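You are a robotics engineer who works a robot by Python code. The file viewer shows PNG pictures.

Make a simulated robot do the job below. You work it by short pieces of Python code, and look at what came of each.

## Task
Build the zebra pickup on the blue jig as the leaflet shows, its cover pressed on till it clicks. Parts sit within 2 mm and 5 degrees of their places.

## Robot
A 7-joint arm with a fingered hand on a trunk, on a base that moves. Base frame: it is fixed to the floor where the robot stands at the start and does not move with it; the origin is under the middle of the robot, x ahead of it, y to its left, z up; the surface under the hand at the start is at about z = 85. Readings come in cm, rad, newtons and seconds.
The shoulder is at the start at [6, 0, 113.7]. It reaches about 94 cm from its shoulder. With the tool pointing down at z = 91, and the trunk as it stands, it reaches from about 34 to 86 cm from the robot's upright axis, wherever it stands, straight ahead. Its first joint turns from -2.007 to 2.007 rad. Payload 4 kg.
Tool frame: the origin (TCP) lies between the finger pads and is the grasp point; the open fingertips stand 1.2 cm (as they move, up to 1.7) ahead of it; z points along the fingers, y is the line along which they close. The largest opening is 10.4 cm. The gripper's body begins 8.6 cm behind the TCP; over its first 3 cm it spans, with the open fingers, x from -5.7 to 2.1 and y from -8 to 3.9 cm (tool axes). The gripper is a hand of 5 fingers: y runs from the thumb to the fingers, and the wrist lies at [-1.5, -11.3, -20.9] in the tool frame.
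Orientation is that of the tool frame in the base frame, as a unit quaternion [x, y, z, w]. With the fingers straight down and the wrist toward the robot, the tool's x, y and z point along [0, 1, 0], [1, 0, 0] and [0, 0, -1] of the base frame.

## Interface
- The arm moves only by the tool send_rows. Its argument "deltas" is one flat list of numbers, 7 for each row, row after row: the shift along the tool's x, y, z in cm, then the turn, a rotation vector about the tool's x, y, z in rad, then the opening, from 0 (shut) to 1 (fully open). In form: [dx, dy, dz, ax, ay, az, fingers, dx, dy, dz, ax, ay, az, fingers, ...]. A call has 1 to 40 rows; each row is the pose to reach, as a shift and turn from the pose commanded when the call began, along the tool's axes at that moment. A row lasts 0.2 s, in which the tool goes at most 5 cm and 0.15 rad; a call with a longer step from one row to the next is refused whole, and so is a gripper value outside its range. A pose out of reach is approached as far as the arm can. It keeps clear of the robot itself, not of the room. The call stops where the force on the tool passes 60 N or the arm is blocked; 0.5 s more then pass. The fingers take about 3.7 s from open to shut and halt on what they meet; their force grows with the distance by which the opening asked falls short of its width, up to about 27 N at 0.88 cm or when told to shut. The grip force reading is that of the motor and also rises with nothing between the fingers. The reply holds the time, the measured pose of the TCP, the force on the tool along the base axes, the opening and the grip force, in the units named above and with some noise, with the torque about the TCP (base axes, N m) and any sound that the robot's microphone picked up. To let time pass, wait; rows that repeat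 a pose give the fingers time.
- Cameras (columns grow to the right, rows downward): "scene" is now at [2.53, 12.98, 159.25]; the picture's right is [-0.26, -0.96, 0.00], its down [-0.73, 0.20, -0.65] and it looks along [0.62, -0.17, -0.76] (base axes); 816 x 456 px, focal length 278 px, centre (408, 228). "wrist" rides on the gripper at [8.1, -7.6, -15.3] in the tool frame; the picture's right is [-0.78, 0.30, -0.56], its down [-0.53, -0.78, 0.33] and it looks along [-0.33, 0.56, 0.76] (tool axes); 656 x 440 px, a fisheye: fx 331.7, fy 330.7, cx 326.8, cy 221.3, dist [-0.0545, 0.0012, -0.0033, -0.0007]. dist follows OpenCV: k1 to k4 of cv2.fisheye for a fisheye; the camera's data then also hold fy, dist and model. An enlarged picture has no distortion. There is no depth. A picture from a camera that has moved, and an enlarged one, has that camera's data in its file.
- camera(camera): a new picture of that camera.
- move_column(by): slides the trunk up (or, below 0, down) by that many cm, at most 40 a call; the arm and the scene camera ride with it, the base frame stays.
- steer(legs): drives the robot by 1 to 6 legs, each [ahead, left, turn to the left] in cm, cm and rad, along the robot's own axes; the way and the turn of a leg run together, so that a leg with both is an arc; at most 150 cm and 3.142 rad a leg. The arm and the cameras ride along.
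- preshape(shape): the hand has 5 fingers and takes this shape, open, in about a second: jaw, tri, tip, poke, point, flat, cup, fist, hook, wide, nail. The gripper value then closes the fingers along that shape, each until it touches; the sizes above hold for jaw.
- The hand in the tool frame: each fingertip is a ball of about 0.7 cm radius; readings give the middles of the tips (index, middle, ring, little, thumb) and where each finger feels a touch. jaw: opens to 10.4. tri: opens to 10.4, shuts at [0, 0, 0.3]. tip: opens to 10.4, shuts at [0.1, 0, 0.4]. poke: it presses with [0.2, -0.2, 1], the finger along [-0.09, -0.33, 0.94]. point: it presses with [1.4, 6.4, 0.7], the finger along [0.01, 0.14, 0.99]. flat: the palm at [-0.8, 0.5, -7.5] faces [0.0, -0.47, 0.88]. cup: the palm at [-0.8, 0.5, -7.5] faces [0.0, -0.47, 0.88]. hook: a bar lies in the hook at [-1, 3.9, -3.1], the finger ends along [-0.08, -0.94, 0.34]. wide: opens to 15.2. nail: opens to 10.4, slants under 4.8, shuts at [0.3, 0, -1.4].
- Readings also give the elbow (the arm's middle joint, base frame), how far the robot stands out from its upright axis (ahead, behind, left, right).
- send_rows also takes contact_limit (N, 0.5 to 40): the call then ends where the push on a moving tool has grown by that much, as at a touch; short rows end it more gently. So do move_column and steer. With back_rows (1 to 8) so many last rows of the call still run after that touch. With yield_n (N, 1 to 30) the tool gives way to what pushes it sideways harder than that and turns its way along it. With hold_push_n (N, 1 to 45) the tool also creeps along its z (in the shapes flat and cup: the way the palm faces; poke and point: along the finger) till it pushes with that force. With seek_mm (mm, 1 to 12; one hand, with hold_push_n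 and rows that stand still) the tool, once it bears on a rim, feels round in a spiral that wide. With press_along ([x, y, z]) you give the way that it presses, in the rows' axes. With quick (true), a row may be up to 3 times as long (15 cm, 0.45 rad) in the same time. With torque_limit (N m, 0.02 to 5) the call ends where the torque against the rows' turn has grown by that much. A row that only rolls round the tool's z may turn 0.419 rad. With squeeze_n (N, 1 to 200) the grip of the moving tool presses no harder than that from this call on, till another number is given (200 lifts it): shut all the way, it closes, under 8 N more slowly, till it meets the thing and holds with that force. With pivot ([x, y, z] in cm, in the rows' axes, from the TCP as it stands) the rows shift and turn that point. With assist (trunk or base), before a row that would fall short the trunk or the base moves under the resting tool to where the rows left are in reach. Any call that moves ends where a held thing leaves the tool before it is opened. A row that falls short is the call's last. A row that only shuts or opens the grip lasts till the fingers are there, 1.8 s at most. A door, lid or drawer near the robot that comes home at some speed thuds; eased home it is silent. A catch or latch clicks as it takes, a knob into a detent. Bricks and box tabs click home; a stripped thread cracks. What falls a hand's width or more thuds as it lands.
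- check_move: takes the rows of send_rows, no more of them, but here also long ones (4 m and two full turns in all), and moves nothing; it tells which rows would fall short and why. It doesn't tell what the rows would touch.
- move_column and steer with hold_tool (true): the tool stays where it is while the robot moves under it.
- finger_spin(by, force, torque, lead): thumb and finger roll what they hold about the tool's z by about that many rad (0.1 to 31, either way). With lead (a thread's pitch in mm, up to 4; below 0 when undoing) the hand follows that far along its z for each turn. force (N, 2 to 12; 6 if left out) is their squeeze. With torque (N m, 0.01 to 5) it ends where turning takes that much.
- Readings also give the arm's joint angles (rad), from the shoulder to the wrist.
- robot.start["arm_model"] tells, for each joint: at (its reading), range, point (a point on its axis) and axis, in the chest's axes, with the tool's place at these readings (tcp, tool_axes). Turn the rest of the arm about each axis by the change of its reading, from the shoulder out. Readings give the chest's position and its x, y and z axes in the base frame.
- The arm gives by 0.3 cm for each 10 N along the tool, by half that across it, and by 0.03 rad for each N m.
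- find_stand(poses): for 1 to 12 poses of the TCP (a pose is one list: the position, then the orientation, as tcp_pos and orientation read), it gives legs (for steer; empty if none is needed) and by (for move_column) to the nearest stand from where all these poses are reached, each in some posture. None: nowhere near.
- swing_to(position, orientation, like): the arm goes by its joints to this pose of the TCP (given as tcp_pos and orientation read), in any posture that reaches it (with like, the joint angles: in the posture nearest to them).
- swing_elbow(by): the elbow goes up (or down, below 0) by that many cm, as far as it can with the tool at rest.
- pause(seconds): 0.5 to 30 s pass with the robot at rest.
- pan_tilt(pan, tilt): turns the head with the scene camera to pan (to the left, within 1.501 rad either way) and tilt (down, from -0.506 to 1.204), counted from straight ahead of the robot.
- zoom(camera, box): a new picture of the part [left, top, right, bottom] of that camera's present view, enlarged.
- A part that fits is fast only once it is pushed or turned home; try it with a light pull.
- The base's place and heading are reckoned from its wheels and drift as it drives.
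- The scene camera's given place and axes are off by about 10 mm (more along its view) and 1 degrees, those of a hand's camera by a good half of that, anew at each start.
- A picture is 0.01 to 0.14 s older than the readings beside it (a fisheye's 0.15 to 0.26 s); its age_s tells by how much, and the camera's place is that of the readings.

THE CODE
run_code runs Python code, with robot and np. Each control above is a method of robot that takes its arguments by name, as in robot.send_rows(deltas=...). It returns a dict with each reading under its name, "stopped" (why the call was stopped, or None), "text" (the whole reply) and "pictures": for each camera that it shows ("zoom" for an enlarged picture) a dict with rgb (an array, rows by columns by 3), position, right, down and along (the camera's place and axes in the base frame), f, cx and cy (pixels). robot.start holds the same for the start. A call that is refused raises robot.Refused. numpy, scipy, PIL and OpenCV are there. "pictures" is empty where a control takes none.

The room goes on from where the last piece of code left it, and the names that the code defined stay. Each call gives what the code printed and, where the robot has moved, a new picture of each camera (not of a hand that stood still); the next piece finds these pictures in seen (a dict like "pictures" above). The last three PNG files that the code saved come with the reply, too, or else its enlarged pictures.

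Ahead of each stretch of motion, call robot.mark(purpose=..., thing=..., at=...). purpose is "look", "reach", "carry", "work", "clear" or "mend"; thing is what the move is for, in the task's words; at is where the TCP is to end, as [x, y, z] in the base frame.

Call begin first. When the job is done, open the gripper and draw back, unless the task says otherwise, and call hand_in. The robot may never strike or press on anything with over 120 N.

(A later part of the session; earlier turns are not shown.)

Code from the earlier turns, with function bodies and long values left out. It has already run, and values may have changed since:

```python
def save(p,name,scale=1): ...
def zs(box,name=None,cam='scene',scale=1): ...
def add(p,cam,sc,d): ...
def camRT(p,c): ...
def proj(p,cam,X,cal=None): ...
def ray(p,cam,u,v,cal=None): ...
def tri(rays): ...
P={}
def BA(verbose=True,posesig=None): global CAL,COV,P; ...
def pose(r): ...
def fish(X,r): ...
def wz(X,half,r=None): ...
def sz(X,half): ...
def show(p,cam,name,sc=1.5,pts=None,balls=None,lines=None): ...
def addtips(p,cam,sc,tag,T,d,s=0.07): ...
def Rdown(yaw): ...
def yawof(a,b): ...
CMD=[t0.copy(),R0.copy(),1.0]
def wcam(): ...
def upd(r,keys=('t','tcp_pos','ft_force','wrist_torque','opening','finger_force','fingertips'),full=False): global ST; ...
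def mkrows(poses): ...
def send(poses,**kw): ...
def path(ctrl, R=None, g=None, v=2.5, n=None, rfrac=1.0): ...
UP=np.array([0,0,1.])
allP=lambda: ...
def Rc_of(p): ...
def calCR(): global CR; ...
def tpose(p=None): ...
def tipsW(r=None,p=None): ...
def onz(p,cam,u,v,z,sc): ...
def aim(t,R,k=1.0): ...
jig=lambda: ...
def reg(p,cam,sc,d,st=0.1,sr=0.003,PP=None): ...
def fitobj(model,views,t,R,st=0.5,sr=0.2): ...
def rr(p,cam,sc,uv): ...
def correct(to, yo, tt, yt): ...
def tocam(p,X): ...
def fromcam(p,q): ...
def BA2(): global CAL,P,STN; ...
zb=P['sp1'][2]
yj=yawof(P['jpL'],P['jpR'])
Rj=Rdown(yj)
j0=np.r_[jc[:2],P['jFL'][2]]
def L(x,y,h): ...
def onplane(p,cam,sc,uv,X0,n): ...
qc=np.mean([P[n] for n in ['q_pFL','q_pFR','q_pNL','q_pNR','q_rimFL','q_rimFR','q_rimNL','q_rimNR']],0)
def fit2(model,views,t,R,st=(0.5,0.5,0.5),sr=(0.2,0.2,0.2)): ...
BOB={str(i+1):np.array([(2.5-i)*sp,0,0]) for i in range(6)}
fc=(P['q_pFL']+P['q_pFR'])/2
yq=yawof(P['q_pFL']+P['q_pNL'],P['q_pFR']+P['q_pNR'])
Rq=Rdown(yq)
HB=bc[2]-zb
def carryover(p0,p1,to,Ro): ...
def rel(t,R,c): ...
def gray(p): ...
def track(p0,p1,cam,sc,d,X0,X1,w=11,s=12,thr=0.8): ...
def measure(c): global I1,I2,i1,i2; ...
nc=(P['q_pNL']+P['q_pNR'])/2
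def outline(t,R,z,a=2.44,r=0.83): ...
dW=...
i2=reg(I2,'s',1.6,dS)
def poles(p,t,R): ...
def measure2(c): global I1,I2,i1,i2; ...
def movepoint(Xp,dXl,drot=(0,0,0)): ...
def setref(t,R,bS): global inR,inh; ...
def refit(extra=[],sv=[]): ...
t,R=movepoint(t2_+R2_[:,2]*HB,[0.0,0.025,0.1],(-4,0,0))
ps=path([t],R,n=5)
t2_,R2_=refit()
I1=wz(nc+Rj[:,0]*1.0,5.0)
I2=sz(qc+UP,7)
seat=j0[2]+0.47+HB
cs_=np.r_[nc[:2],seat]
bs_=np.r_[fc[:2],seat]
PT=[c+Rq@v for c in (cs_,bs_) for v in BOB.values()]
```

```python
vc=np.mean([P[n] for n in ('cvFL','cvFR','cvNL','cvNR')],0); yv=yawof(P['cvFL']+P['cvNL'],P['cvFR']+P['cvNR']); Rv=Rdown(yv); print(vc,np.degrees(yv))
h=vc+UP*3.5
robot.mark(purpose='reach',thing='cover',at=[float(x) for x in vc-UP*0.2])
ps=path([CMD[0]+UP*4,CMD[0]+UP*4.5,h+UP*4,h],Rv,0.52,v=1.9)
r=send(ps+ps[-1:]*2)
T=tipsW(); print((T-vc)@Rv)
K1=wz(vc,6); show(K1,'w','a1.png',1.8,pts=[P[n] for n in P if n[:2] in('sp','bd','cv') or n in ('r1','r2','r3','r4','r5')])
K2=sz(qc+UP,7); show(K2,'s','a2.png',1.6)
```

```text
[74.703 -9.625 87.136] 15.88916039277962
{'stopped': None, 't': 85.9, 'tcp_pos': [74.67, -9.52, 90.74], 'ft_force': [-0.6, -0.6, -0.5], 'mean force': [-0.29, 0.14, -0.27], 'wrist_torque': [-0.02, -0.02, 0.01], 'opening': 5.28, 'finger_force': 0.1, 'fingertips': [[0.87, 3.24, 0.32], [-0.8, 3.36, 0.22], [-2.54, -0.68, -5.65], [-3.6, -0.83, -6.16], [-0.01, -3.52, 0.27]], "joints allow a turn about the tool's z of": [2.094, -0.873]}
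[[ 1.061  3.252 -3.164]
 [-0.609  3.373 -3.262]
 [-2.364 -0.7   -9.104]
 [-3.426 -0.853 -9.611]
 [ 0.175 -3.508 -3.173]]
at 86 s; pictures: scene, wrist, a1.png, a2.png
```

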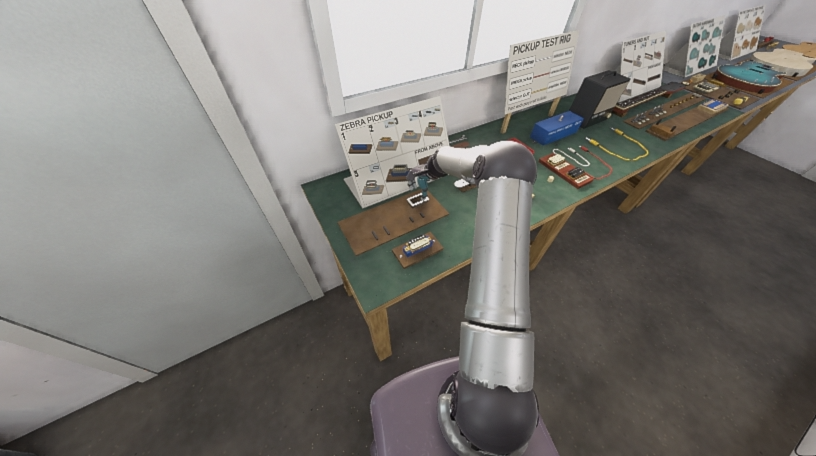

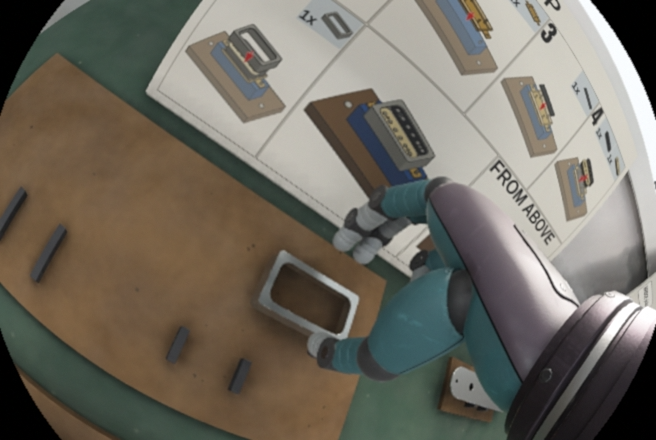

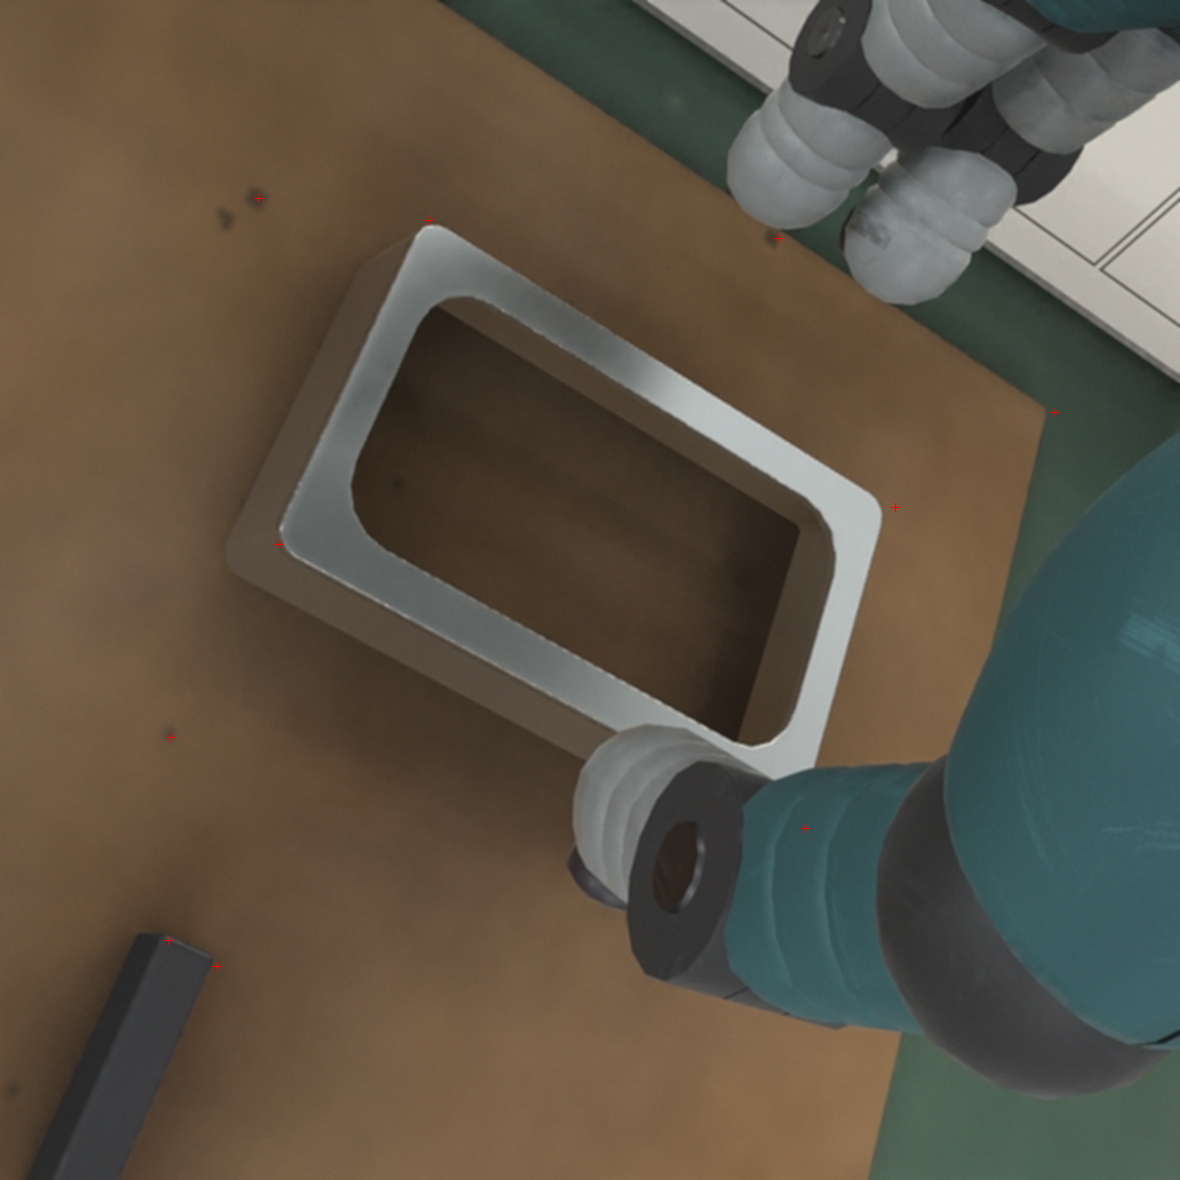

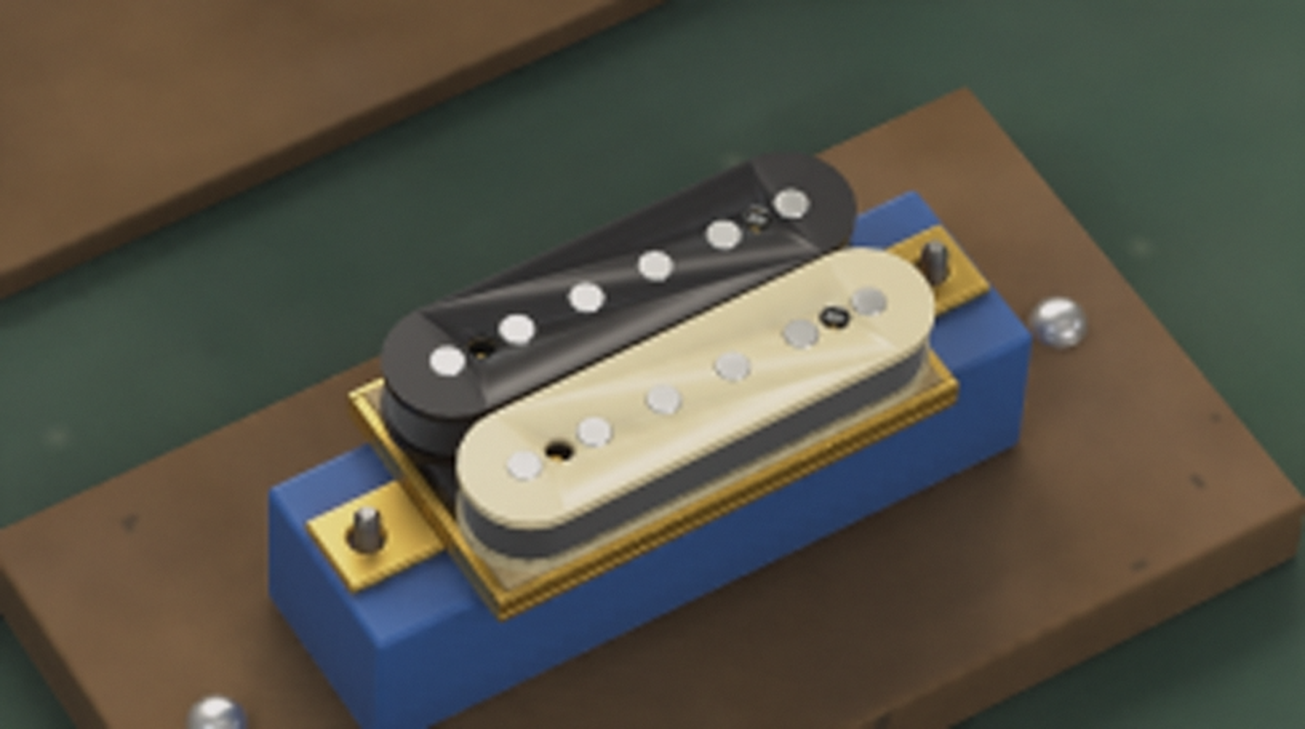

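```python
k1=reg(K1,'w',1.8,dict(sp7=(257,198),sp4=(775,239),sp12=(169,733),r3=(165,934),r4=(214,960),bdFR=(1048,411)))
E=dict(F=[(520,277),(830,468)],L=[(390,290),(300,484)],N=[(340,581),(600,720)],R=[(872,555),(825,735)],wF=[(560,341),(770,474)],wL=[(400,360),(365,440)],wN=[(450,583),(660,700)],wR=[(828,595),(800,700)])
for k,v in E.items(): print(k,[(onz(k1,'w',*uv,vc[2],1.8)-vc)@Rv for uv in v])
for k,v in dict(bL=[(330,320),(250,500)],bN=[(300,616),(570,751)],iF=[(500,343),(780,513)],iR=[(790,570),(745,720)]).items(): print(k,[(onz(k1,'w',*uv,zb,1.8)-vc)@Rv for uv in v])
dS2=dict(t3=(56,436),sp8=(129,523),jFL=(271,490),jNL=(382,645),jNR=(1032,334),jFR=(912,190),jbFR=(966,86),scR=(1058,322),sp9=(1197,481),sp10=(1139,565),jpL=(368,511),jpR=(935,245))
k2=reg(K2,'s',1.6,dS2)
for n,uv in dict(q_rimFL=(349,392),q_rimNR=(959,380),q_rimNL=(504,599)).items(): print(n,(onz(k2,'s',*uv,P[n][2],1.6)-P[n])@Rj)
for uv in [(448,360),(792,203),(525,465),(869,300)]: print((onz(k2,'s',*uv,seat,1.6)-j0)@Rj)
```

```text
reg w [-0.057 -0.005  0.112 -0.001 -0.     0.001] res 0.6 0.35
F [array([2.22 , 2.018, 0.   ]), array([-2.567,  2.036,  0.   ])]
L [array([3.584, 1.031, 0.   ]), array([ 3.586, -1.374,  0.   ])]
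N [array([ 2.754, -2.063,  0.   ]), array([-0.651, -2.057,  0.   ])]
R [array([-3.509,  1.321,  0.   ]), array([-3.538, -0.968,  0.   ])]
wF [array([1.452, 1.586, 0.   ]), array([-1.771,  1.537,  0.   ])]
wL [array([3.143, 0.376, 0.   ]), array([ 3.134, -0.614,  0.   ])]
wN [array([ 1.601, -1.528,  0.   ]), array([-1.287, -1.545,  0.   ])]
wR [array([-3.048,  0.566,  0.   ]), array([-3.071, -0.748,  0.   ])]
bL [array([3.628, 1.023, 1.539]), array([ 3.565, -1.283,  1.539])]
bN [array([ 2.483, -2.144,  1.539]), array([-1.217, -2.073,  1.539])]
iF [array([1.548, 1.895, 1.539]), array([-2.99 ,  1.887,  1.539])]
iR [array([-3.385,  1.271,  1.539]), array([-3.379, -0.748,  1.539])]
reg s [-0.008  0.008 -0.01  -0.    -0.    -0.   ] res 0.9 0.29
q_rimFL [-0.051  0.001  0.   ]
q_rimNR [-0.051  0.003  0.   ]
q_rimNL [-0.066 -0.008  0.   ]
[ 2.426  0.988 -1.515]
[-2.561  0.958 -1.515]
[ 2.427 -0.85  -1.515]
[-2.568 -0.809 -1.515]
at 86 s; pictures: none, as the robot has not moved
```

```python
vc=vc+Rv@np.array([0.03,-0.01,0]); yv-=np.radians(0.2); Rv=Rdown(yv)
ta,Ra=tpose(k1); g=vc-UP*0.12+Rv[:,1]*0.07
t=CMD[0]+g-ta+UP*0.05; R=aim(g,Rv)[1]
ps=path([t+UP*1.5,t],R,0.5,n=5)
r=send(ps,contact_limit=5)
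print((tipsW()-vc)@Rv)
if not r['stopped']:
    r=send([(CMD[0],CMD[1],0.25)],squeeze_n=16)
COV_={}
for k,(x,y) in dict(FL=(1,1),FR=(-1,1),NR=(-1,-1),NL=(1,-1)).items():
    COV_[k]=np.array([3.555*x,2.045*y,0]); COV_['w'+k]=np.array([3.1*x,1.55*y,0]); COV_['b'+k]=np.array([3.555*x,2.045*y,1.56]); COV_['i'+k]=np.array([3.41*x,1.9*y,1.56])
def covl(t,R,pre=('','w','b')): return [[t+R@COV_[p+k] for k in('FL','FR','NR','NL','FL')] for p in pre]
K4=wz(vc,6); d=track(k1,K4,'w',1.8,dict(sp7=(257,198),sp12=(169,733),r3=(165,934),r4=(214,960),bdFR=(1048,411),sp4=(775,239)),P,P,thr=0.7); print(d); k4=reg(K4,'w',1.8,d)
show(k4,'w','a1.png',1.8,lines=covl(vc,Rv))
```

```text
{'stopped': None, 't': 87.9, 'tcp_pos': [74.81, -9.73, 86.95], 'ft_force': [-0.4, 0.4, 0.1], 'wrist_torque': [0.01, 0.01, 0.02], 'opening': 5.28, 'finger_force': 0.0, 'fingertips': [[0.87, 3.24, 0.32], [-0.8, 3.36, 0.22], [-2.54, -0.68, -5.65], [-3.6, -0.83, -6.16], [-0.03, -3.43, 0.37]], "joints allow a turn about the tool's z of": [1.92, -0.873]}
[[ 0.816  3.31   0.409]
 [-0.854  3.428  0.306]
 [-2.581 -0.63  -5.555]
 [-3.64  -0.782 -6.066]
 [-0.075 -3.361  0.475]]
{'stopped': None, 't': 89.1, 'tcp_pos': [74.82, -9.71, 86.94], 'ft_force': [-0.1, -0.2, -1.8], 'mean force': [0.02, 0.18, 0.44], 'wrist_torque': [0.01, 0.0, 0.0], 'opening': 3.62, 'finger_force': 15.8, 'fingertips': [[0.89, 2.45, 0.39], [-0.89, 2.57, 0.41], [-2.46, -0.69, -6.13], [-3.57, -0.75, -6.72], [0.04, -2.57, 0.4]], 'touch': [[0.94, 2.08, 0.42], [-0.86, 2.12, 0.41], None, None, [0.02, -2.13, 0.33]], "joints allow a turn about the tool's z of": [1.92, -0.873]}
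{'sp7': (np.float64(220.45850535379066), np.float64(203.93917590555503)), 'sp12': (np.float64(149.51147357707194), np.float64(721.4886789222627)), 'r3': (np.float64(154.5940640717005), np.float64(921.6782994731697)), 'r4': (np.float64(203.0014568612357), np.float64(947.6078935586664))}
reg w [-0.024 -0.074 -0.017 -0.001  0.001  0.001] res 0.6 0.29
at 89 s; pictures: scene, wrist, a1.png
```

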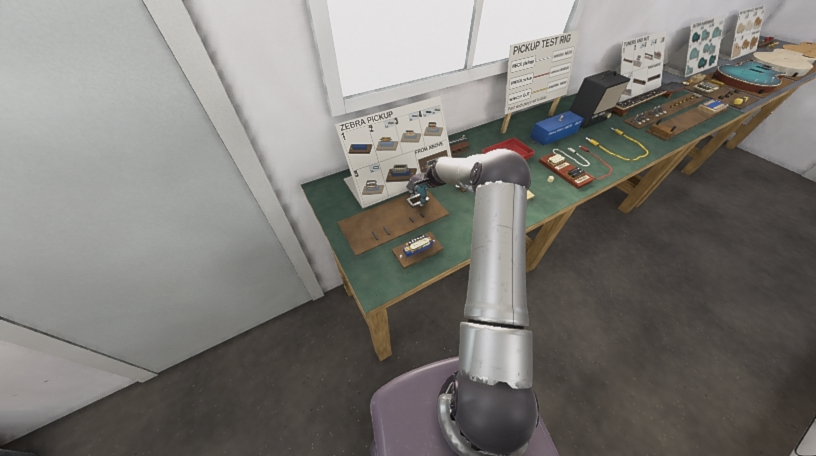

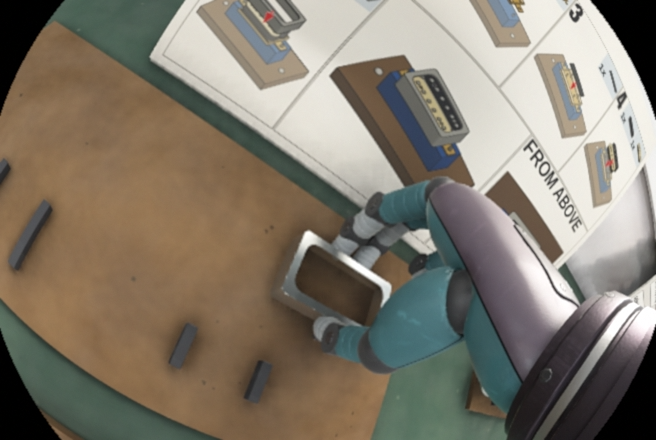

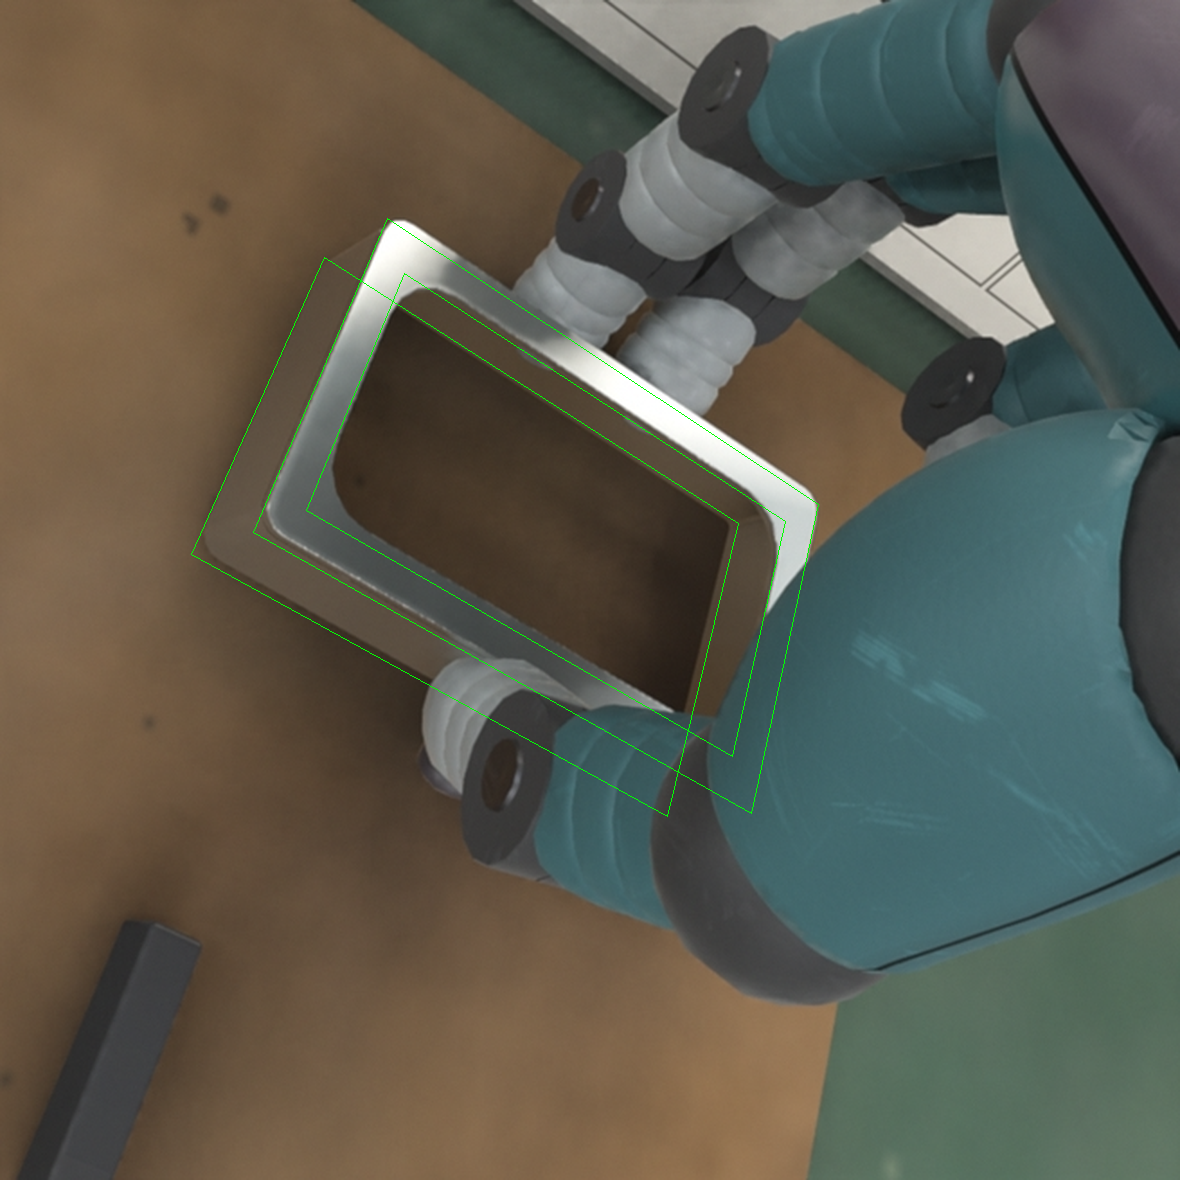

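```python
ta,Ra=tpose(k4); inh=Ra.T@(vc+Rv[:,1]*0.07-ta); inR=Ra.T@Rv
tc=j0+Rj@np.array([-0.025,0.035,0]); Rq=Rdown((yq+yj)/2)
R=Rq@inR.T; g=tc+UP*3.7-R@inh
t,R=aim(g,R,0.6)
robot.mark(purpose='carry',thing='cover',at=[float(x) for x in g-UP*1.8])
ps=path([CMD[0]+UP*8,t+UP*2.5,t],R,v=1.9)
r=send(ps+ps[-1:]*5)
ta,Ra=tpose(); print(g,ta)
I1=wz(tc+UP*1.5+Rj[:,0]*1.0,6.3); I2=sz(qc+UP,8)
show(I1,'w','a1.png',1.8,pts=[P[n] for n in dW]); show(I2,'s','a2.png',1.6)
```

```text
{'stopped': None, 't': 93.1, 'tcp_pos': [53.64, -3.74, 92.0], 'ft_force': [0.2, -0.1, -0.1], 'mean force': [-0.03, 0.06, -0.26], 'wrist_torque': [0.0, -0.01, -0.03], 'opening': 3.62, 'finger_force': 16.1, 'fingertips': [[0.89, 2.45, 0.39], [-0.89, 2.57, 0.41], [-2.5, -0.59, -6.51], [-3.7, -0.6, -7.02], [0.04, -2.57, 0.4]], 'touch': [[0.93, 2.13, 0.39], [-0.88, 2.11, 0.43], None, None, [-0.02, -2.13, 0.34]], "joints allow a turn about the tool's z of": [0.698, -3.316]}
[53.554 -3.671 92.048] [53.595 -3.541 92.131]
at 93 s; pictures: scene, wrist, a1.png, a2.png
```

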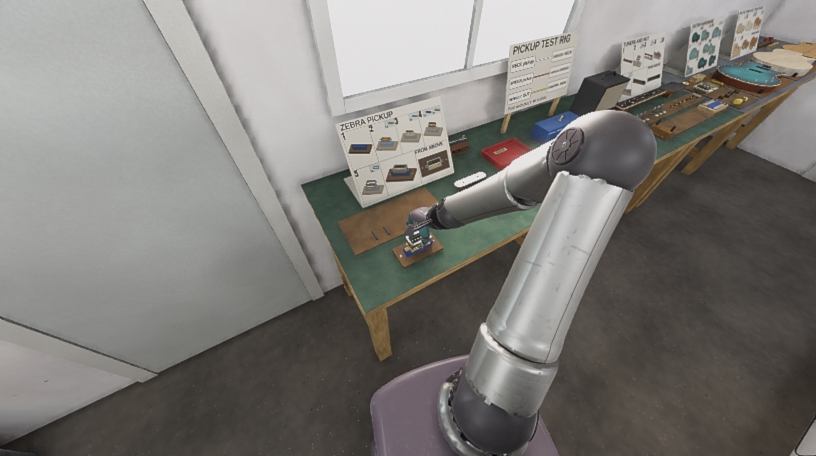

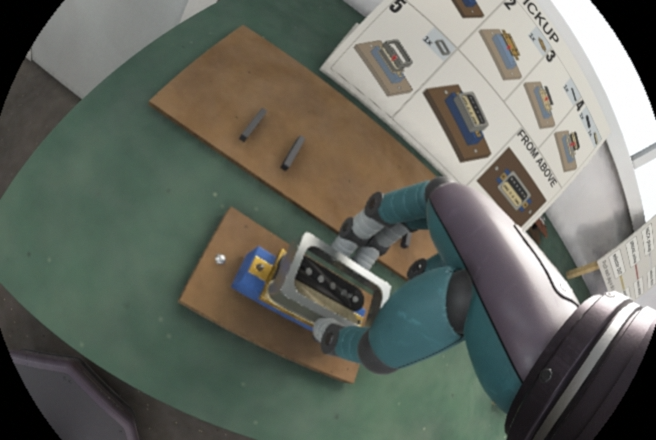

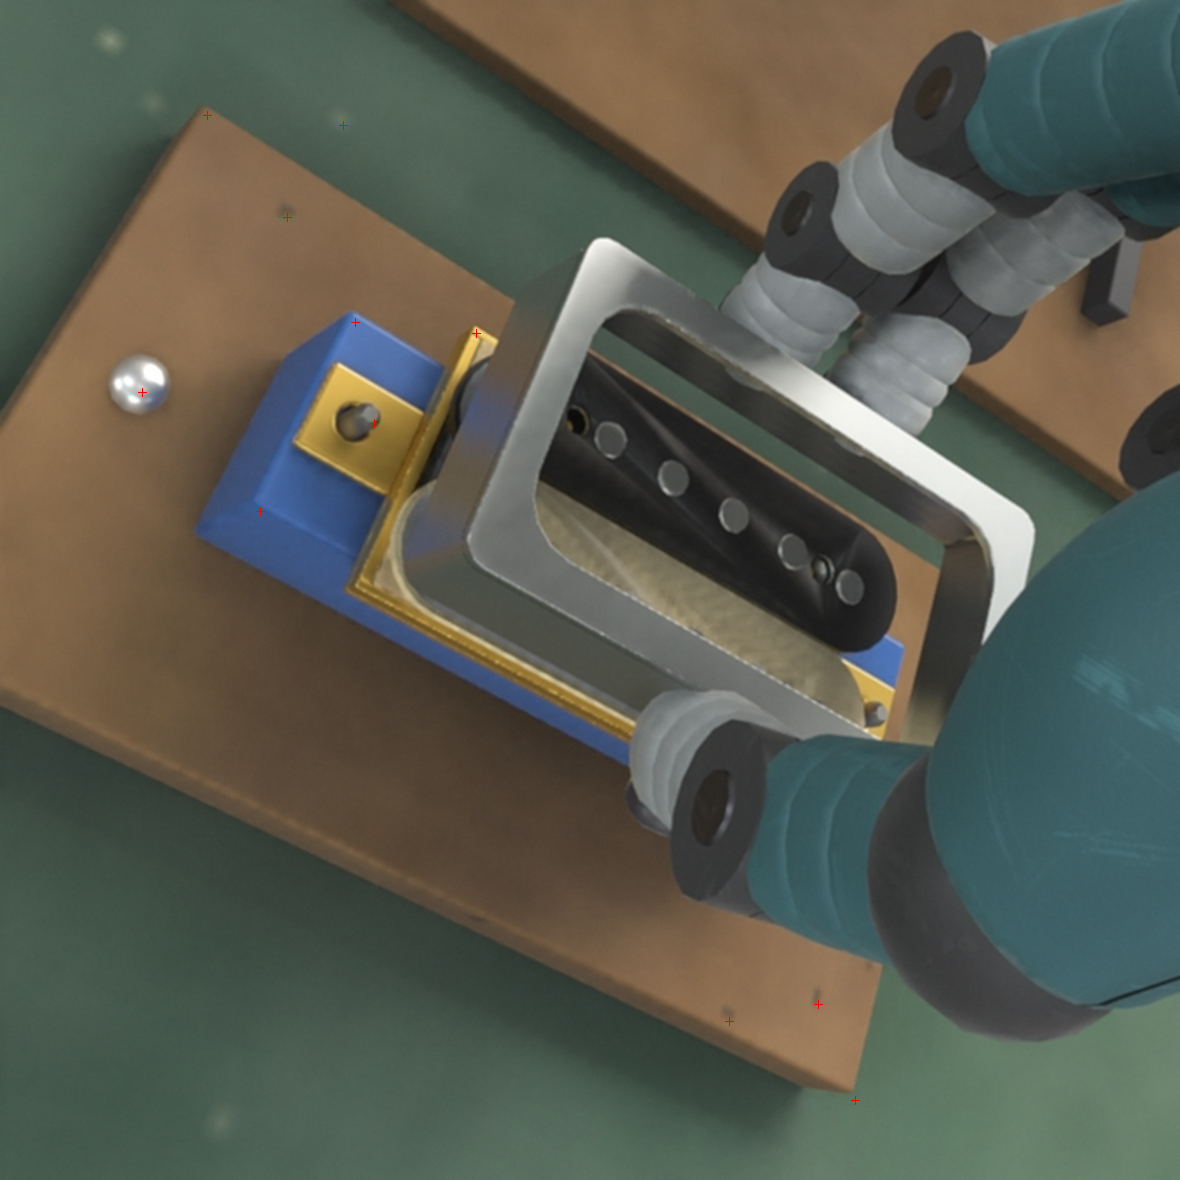

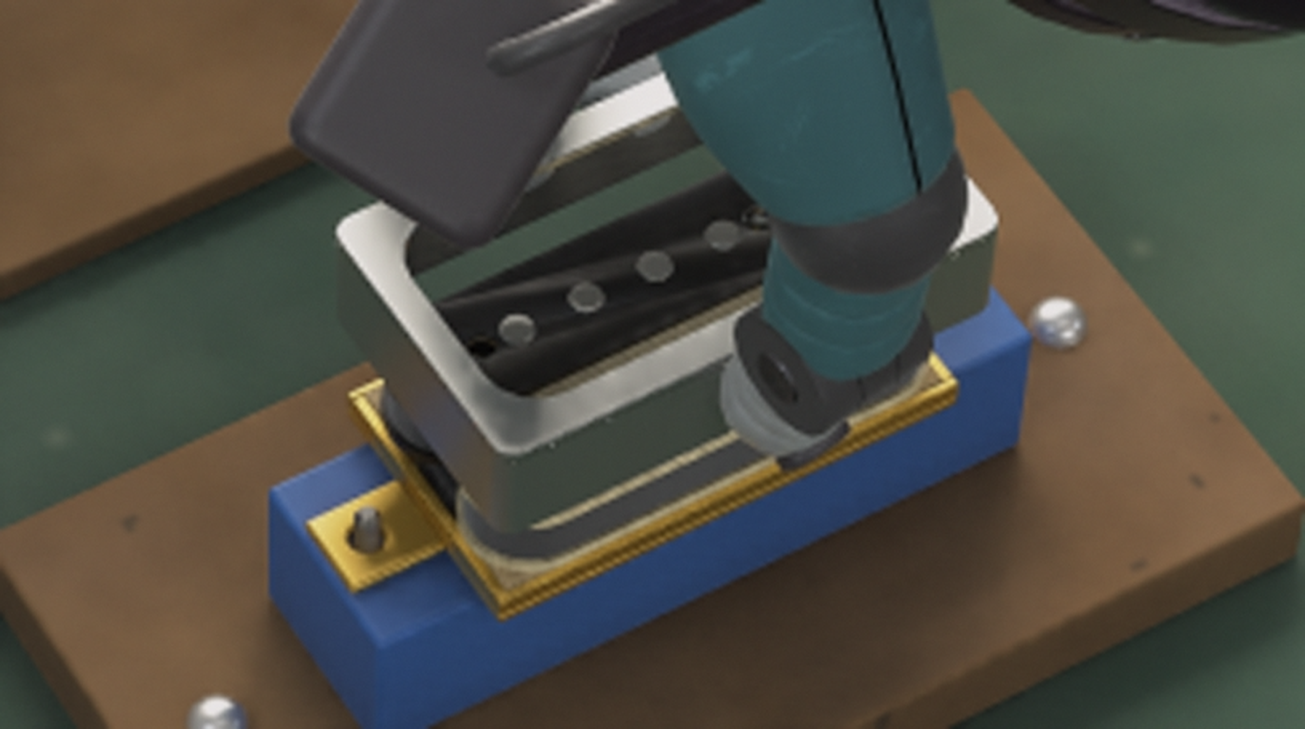

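```python
dW=dict(t2=(110,40),t3=(340,119),jbFL=(205,106),sp8=(286,211),jFL=(354,312),jNL=(256,502),scL=(140,384),jpL=(373,414),jpR=(882,713),sp9=(817,998),sp10=(728,1015),jbNR=(852,1092))
dS=dict(t3=(56,436),sp8=(129,523),jFL=(271,490),jNL=(382,645),jNR=(1032,334),jbFR=(966,86),scR=(1058,322),sp9=(1197,481),sp10=(1139,565),jpL=(368,511))
i1=reg(I1,'w',1.8,dW); i2=reg(I2,'s',1.6,dS)
ta,Ra=tpose(i1); t1=ta+Ra@inh; R1=Ra@inR
HB0=HB; HB=1.56; rel(t1,R1,tc)
eW=[('FL-FR',(670,278)),('FL-FR',(990,486)),('FL-NL',(570,293)),('FL-NL',(484,495)),('NL-NR',(510,584)),('NL-NR',(670,677)),('FR-NR',(1031,560)),('wFL-wFR',(690,335)),('wFL-wFR',(930,489)),('wFL-wNL',(582,365)),('wFL-wNL',(548,450)),('wNL-wNR',(600,582)),('wNL-wNR',(820,707)),('wFR-wNR',(989,605)),('iFL-iFR',(660,364)),('iFL-iFR',(900,513)),('iFR-iNR',(928,615))]
eS=[('FL-NL',(370,280)),('FL-NL',(470,419)),('NL-NR',(560,441)),('NL-NR',(700,373)),('NL-NR',(960,250)),('FR-NR',(985,196)),('FL-FR',(620,93))]
for V in ([(i1,'w',1.8,1.3,eW)],[(i1,'w',1.8,1.3,eW),(i2,'s',1.6,1,eS)]):
    tq,Rq_=fit2(COV_,V,t1,R1,st=(0.1,0.1,0.06),sr=(0.01,0.01,0.03)); rel(tq,Rq_,tc)
show(i1,'w','a1.png',1.8,lines=covl(tq,Rq_)); show(i2,'s','a2.png',1.6,lines=covl(tq,Rq_))
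```

```text
reg w [-0.053 -0.09  -0.027 -0.001 -0.     0.   ] res 0.8 0.5
reg s [ 0.032 -0.004 -0.031 -0.     0.    -0.   ] res 0.5 0.2
bottom centre [ 0.028 -0.002 -2.203] deg [ 0.109 -0.111 -0.168]
fit [-0.004 -0.06   0.008] deg [-0.546  0.569 -0.712] sd [0.02  0.019 0.04 ] [0.278 0.214 0.163] res [ 0.1  1.   0.6 -0.7  1.  -2.1  0.6  0.2  0.4  0.4  0.4  0.3 -0.2 -1.1 -1.   0.4 -0.5]
bottom centre [ 0.039 -0.047 -2.195] deg [-0.436  0.459 -0.88 ]
fit [-0.032 -0.042  0.056] deg [-0.831  0.394 -0.613] sd [0.017 0.017 0.033] [0.217 0.193 0.143] res [ 0.5  1.3 -0.  -0.8  1.1 -1.9  0.4  0.6  0.7  0.   0.2  0.5  0.1 -1.2 -1.2  0.3 -0.9  1.2 -0.5 -0.8 -0.3 -1.2  1.8 -0.2]
bottom centre [ 0.007 -0.021 -2.147] deg [-0.721  0.285 -0.781]
at 93 s; pictures: a1.png, a2.png
```

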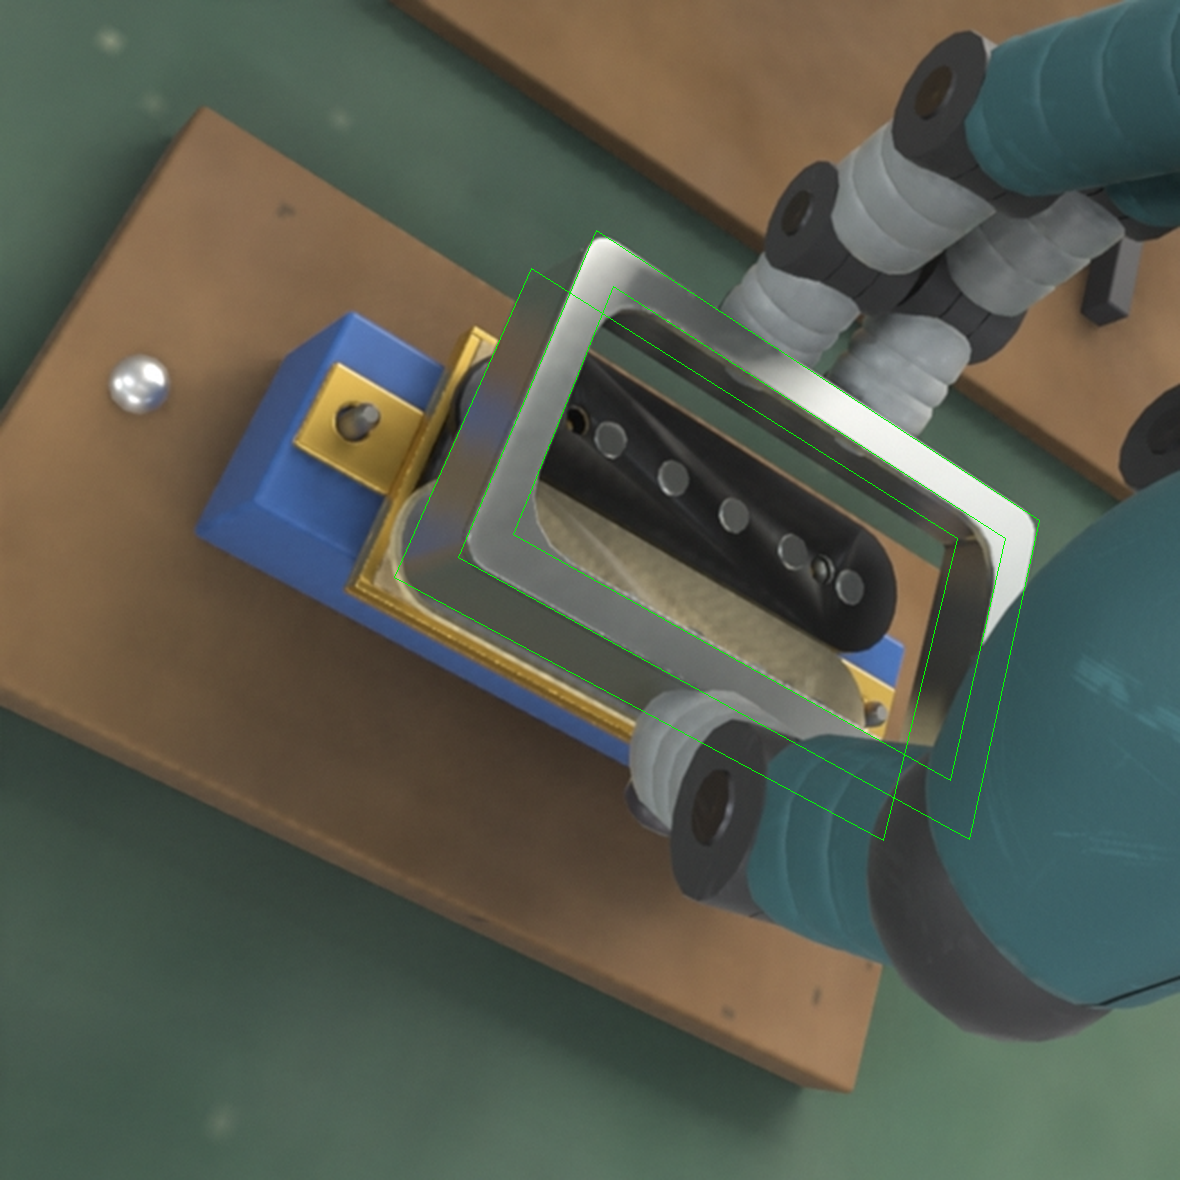

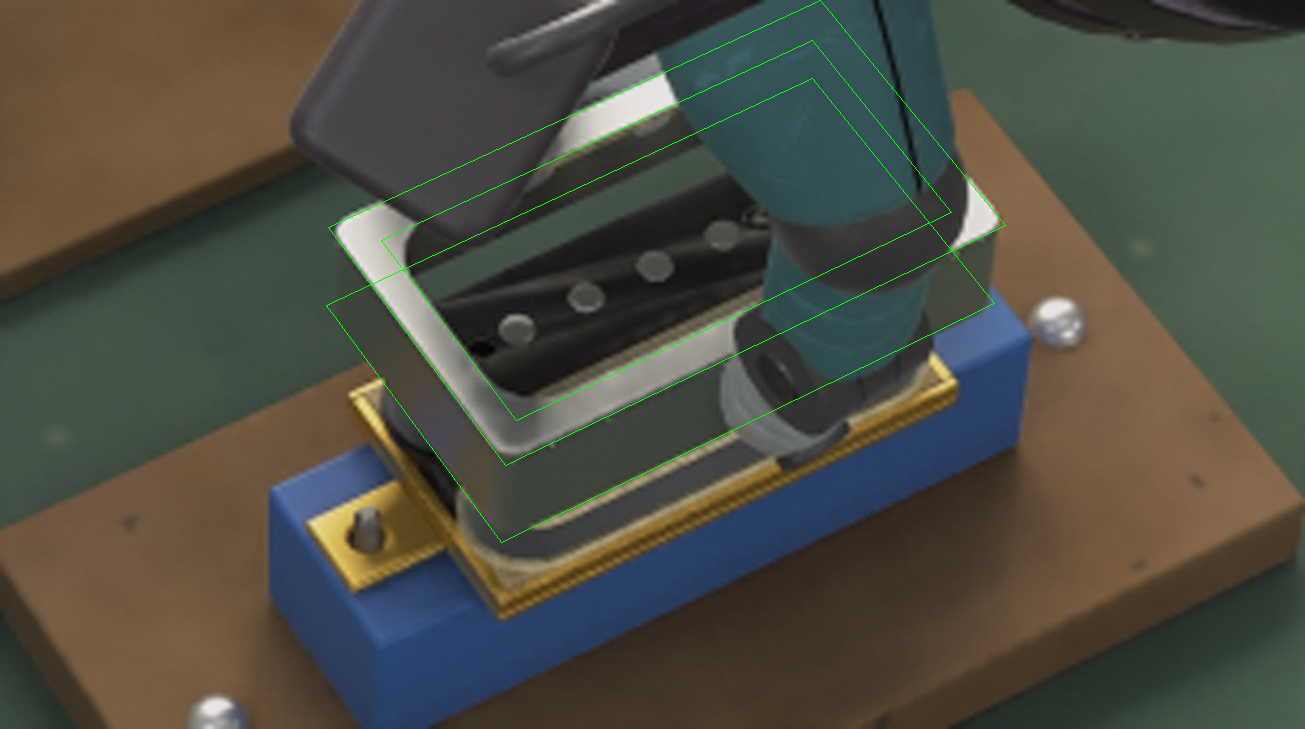

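```python
ta,Ra=tpose(i1); inh=Ra.T@(tq-ta); inR=Ra.T@Rq_
REF=dict(i1=i1,i2=i2,dW=dW,dS=dS)
def measure3():
    global I1,I2,i1,i2
    I1=wz(tc+UP*1.5+Rj[:,0]*1.0,6.3); I2=sz(qc+UP,8)
    a=track(REF['i1'],I1,'w',1.8,REF['dW'],P,P); b=track(REF['i2'],I2,'s',1.6,REF['dS'],P,P); print(len(a),len(b))
    i1=reg(I1,'w',1.8,a); i2=reg(I2,'s',1.6,b); ta,Ra=tpose(i1); t1=ta+Ra@inh; R1=Ra@inR; rel(t1,R1,tc)
    show(i1,'w','a1.png',1.6,lines=covl(t1,R1,('','w'))); show(i2,'s','a2.png',1.5,lines=covl(t1,R1,('',)))
    return t1,R1
t,R=movepoint(tq+Rq_[:,2]*HB,[-0.02,0.03,0],(0.5,-0.3,0.8))
r=send([(t-UP*z,R,CMD[2]) for z in (0.2,0.42,0.58,0.75,1.0,1.3,1.52,1.52,1.52,1.52)],contact_limit=4)
tq,Rq_=measure3()
```

```text
{'stopped': None, 't': 95.3, 'tcp_pos': [53.76, -3.74, 90.35], 'ft_force': [-0.5, 0.3, -0.3], 'mean force': [0.06, 0.29, -0.55], 'wrist_torque': [0.0, -0.02, 0.0], 'opening': 3.62, 'finger_force': 15.4, 'fingertips': [[0.89, 2.45, 0.39], [-0.89, 2.57, 0.41], [-2.5, -0.59, -6.51], [-3.7, -0.6, -7.02], [0.04, -2.57, 0.4]], 'touch': [[0.92, 2.13, 0.39], [-0.98, 2.19, 0.41], None, None, [-0.03, -2.15, 0.38]], "joints allow a turn about the tool's z of": [6.283, -3.316]}
10 10
reg w [ 0.018 -0.062  0.063 -0.001  0.     0.001] res 1.4 0.63
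reg s [ 0.018  0.033 -0.008  0.    -0.    -0.001] res 2.7 0.79
bottom centre [-0.029  0.049 -0.471] deg [-0.47  -0.114  0.325]
at 96 s; pictures: scene, wrist, a1.png, a2.png
```

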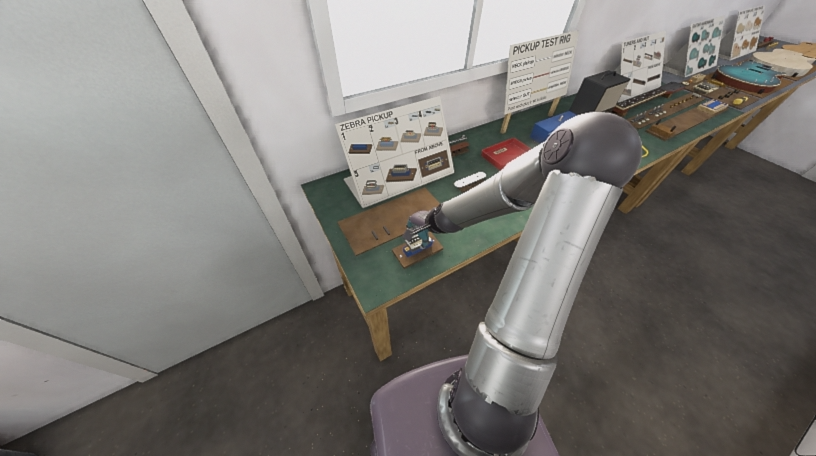

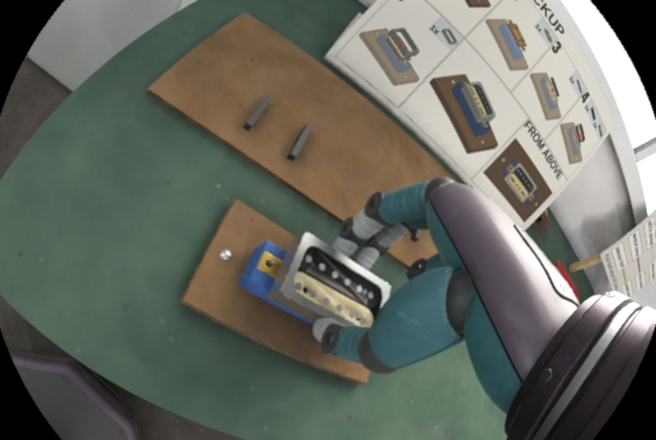

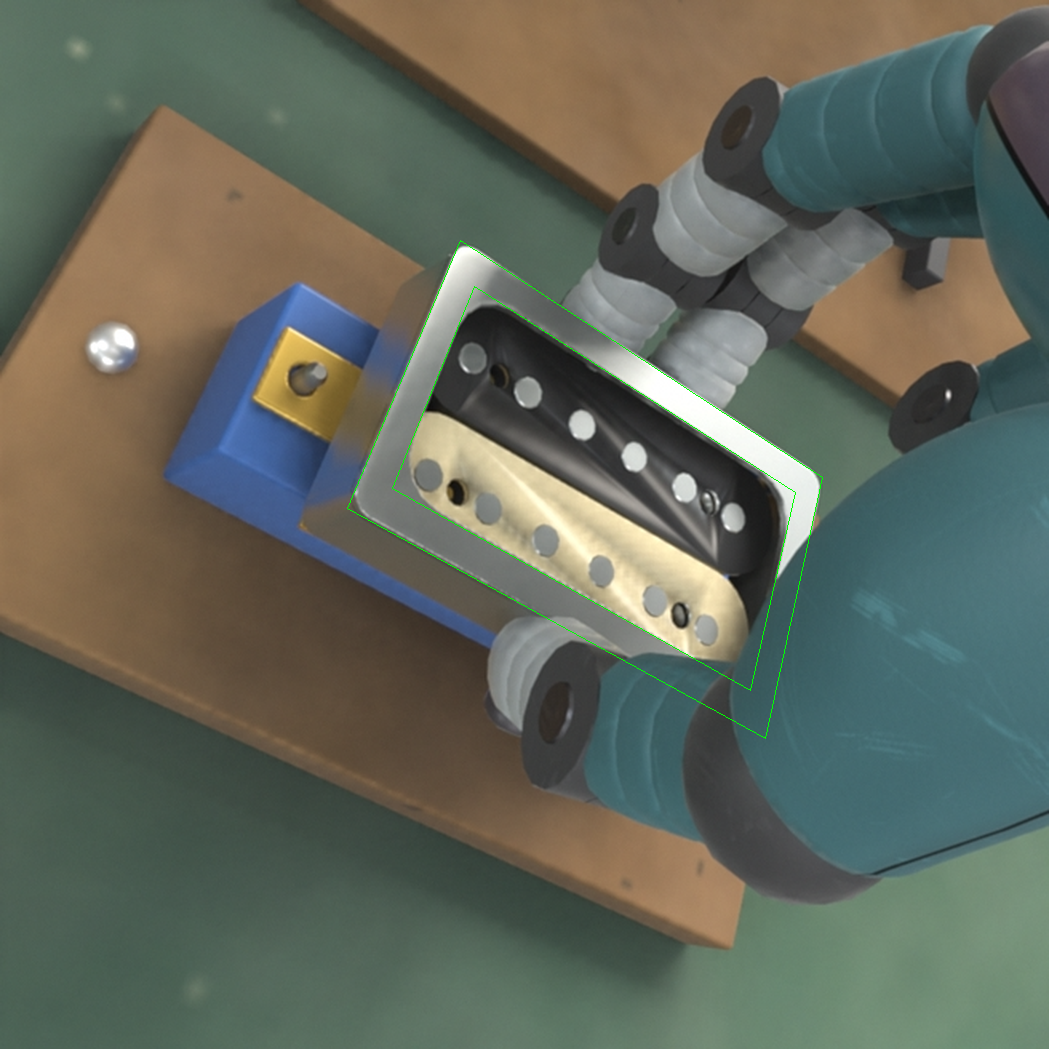

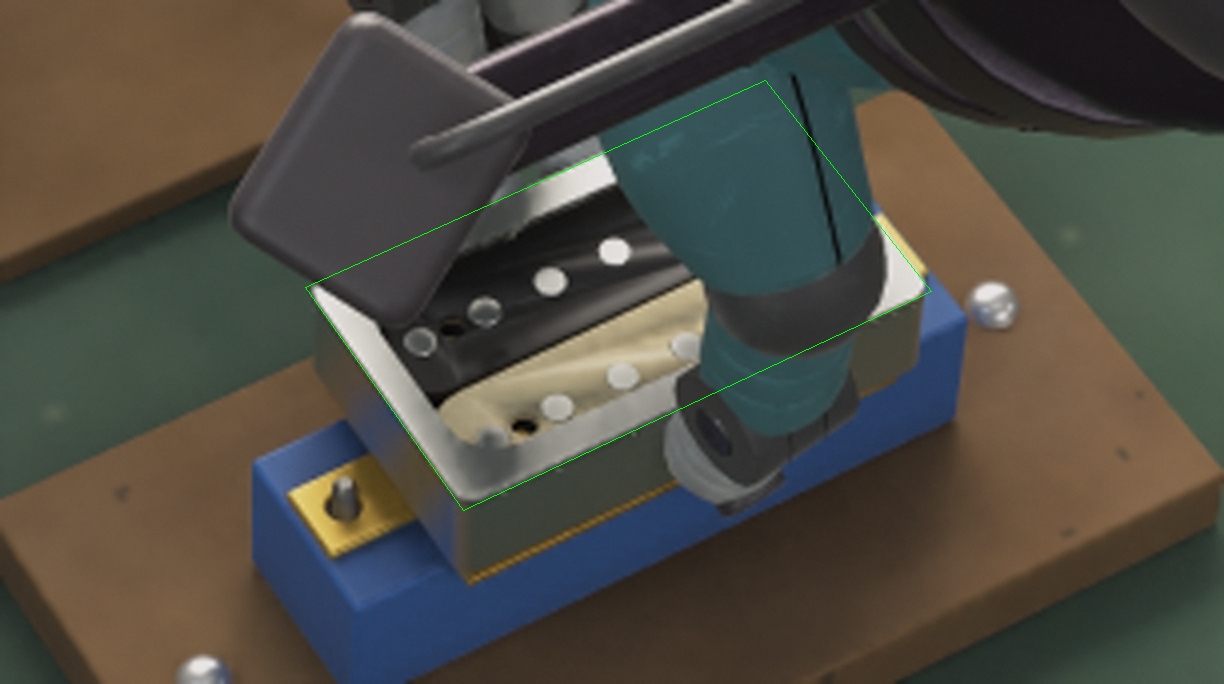

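```python
t,R=movepoint(tq+Rq_[:,2]*HB,[0.04,-0.055,0],(0.3,0,-0.2))
robot.mark(purpose='work',thing='cover',at=[float(x) for x in t-UP*0.33])
r=send([(t-UP*z,R,CMD[2]) for z in (0.0,0.1,0.2,0.3,0.4,0.5,0.5)],contact_limit=5)
print(r['text'])
tq,Rq_=measure3()
```

```text
{'stopped': None, 't': 98.2, 'tcp_pos': [53.55, -3.74, 90.12], 'ft_force': [0.7, -0.7, 2.8], 'wrist_torque': [0.03, 0.0, 0.0], 'opening': 3.61, 'finger_force': 15.3, 'fingertips': [[0.89, 2.45, 0.39], [-0.89, 2.57, 0.41], [-2.5, -0.59, -6.51], [-3.7, -0.6, -7.02], [0.04, -2.57, 0.4]], 'touch': [[0.95, 2.1, 0.41], [-0.93, 2.11, 0.46], None, None, [0.05, -2.11, 0.24]], "joints allow a turn about the tool's z of": [6.283, -3.316]}
t: 98.2
tcp_pos: [53.55, -3.74, 90.12]
orientation: [0.609, 0.793, -0.007, -0.002]
ft_force: [0.7, -0.7, 2.8]
wrist_torque: [0.03, 0.0, 0.0]
opening: 3.61
finger_force: 15.3
shape: tri
fingertips: [[0.89, 2.45, 0.39], [-0.89, 2.57, 0.41], [-2.5, -0.59, -6.51], [-3.7, -0.6, -7.02], [0.04, -2.57, 0.4]]
touch: [[0.95, 2.1, 0.41], [-0.93, 2.11, 0.46], -, -, [0.05, -2.11, 0.24]]
joint angles: [0.658, 0.723, 0.545, 1.993, 0.325, -0.049, -0.925]
elbow: [24.34, -14.17, 139.92]
joints allow a turn about the tool's z of: [6.283, -3.316]
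trunk travel left (down, up): [-71.7, 27.3]
robot x, y, heading: [-0.04, 0.12, 0.0]
stands out: [60.1, 27.6, 27.6, 27.6]
chest position: [0.05, 0.02, 113.78]
chest axes: [[1.0, 0.0, -0.0012], [0.0, 1.0, 0.0], [0.0012, 0.0, 1.0]]
head pan, tilt: [-0.269, 0.866]
10 9
reg w [-0.017  0.002  0.002 -0.001  0.001  0.001] res 1.2 0.61
reg s [-0.16   0.071 -0.03  -0.001 -0.002  0.001] res 8.4 2.22
bottom centre [ 0.047 -0.055 -0.18 ] deg [ 0.074  0.234 -0.201]
at 98 s; pictures: scene, wrist, a1.png, a2.png
```

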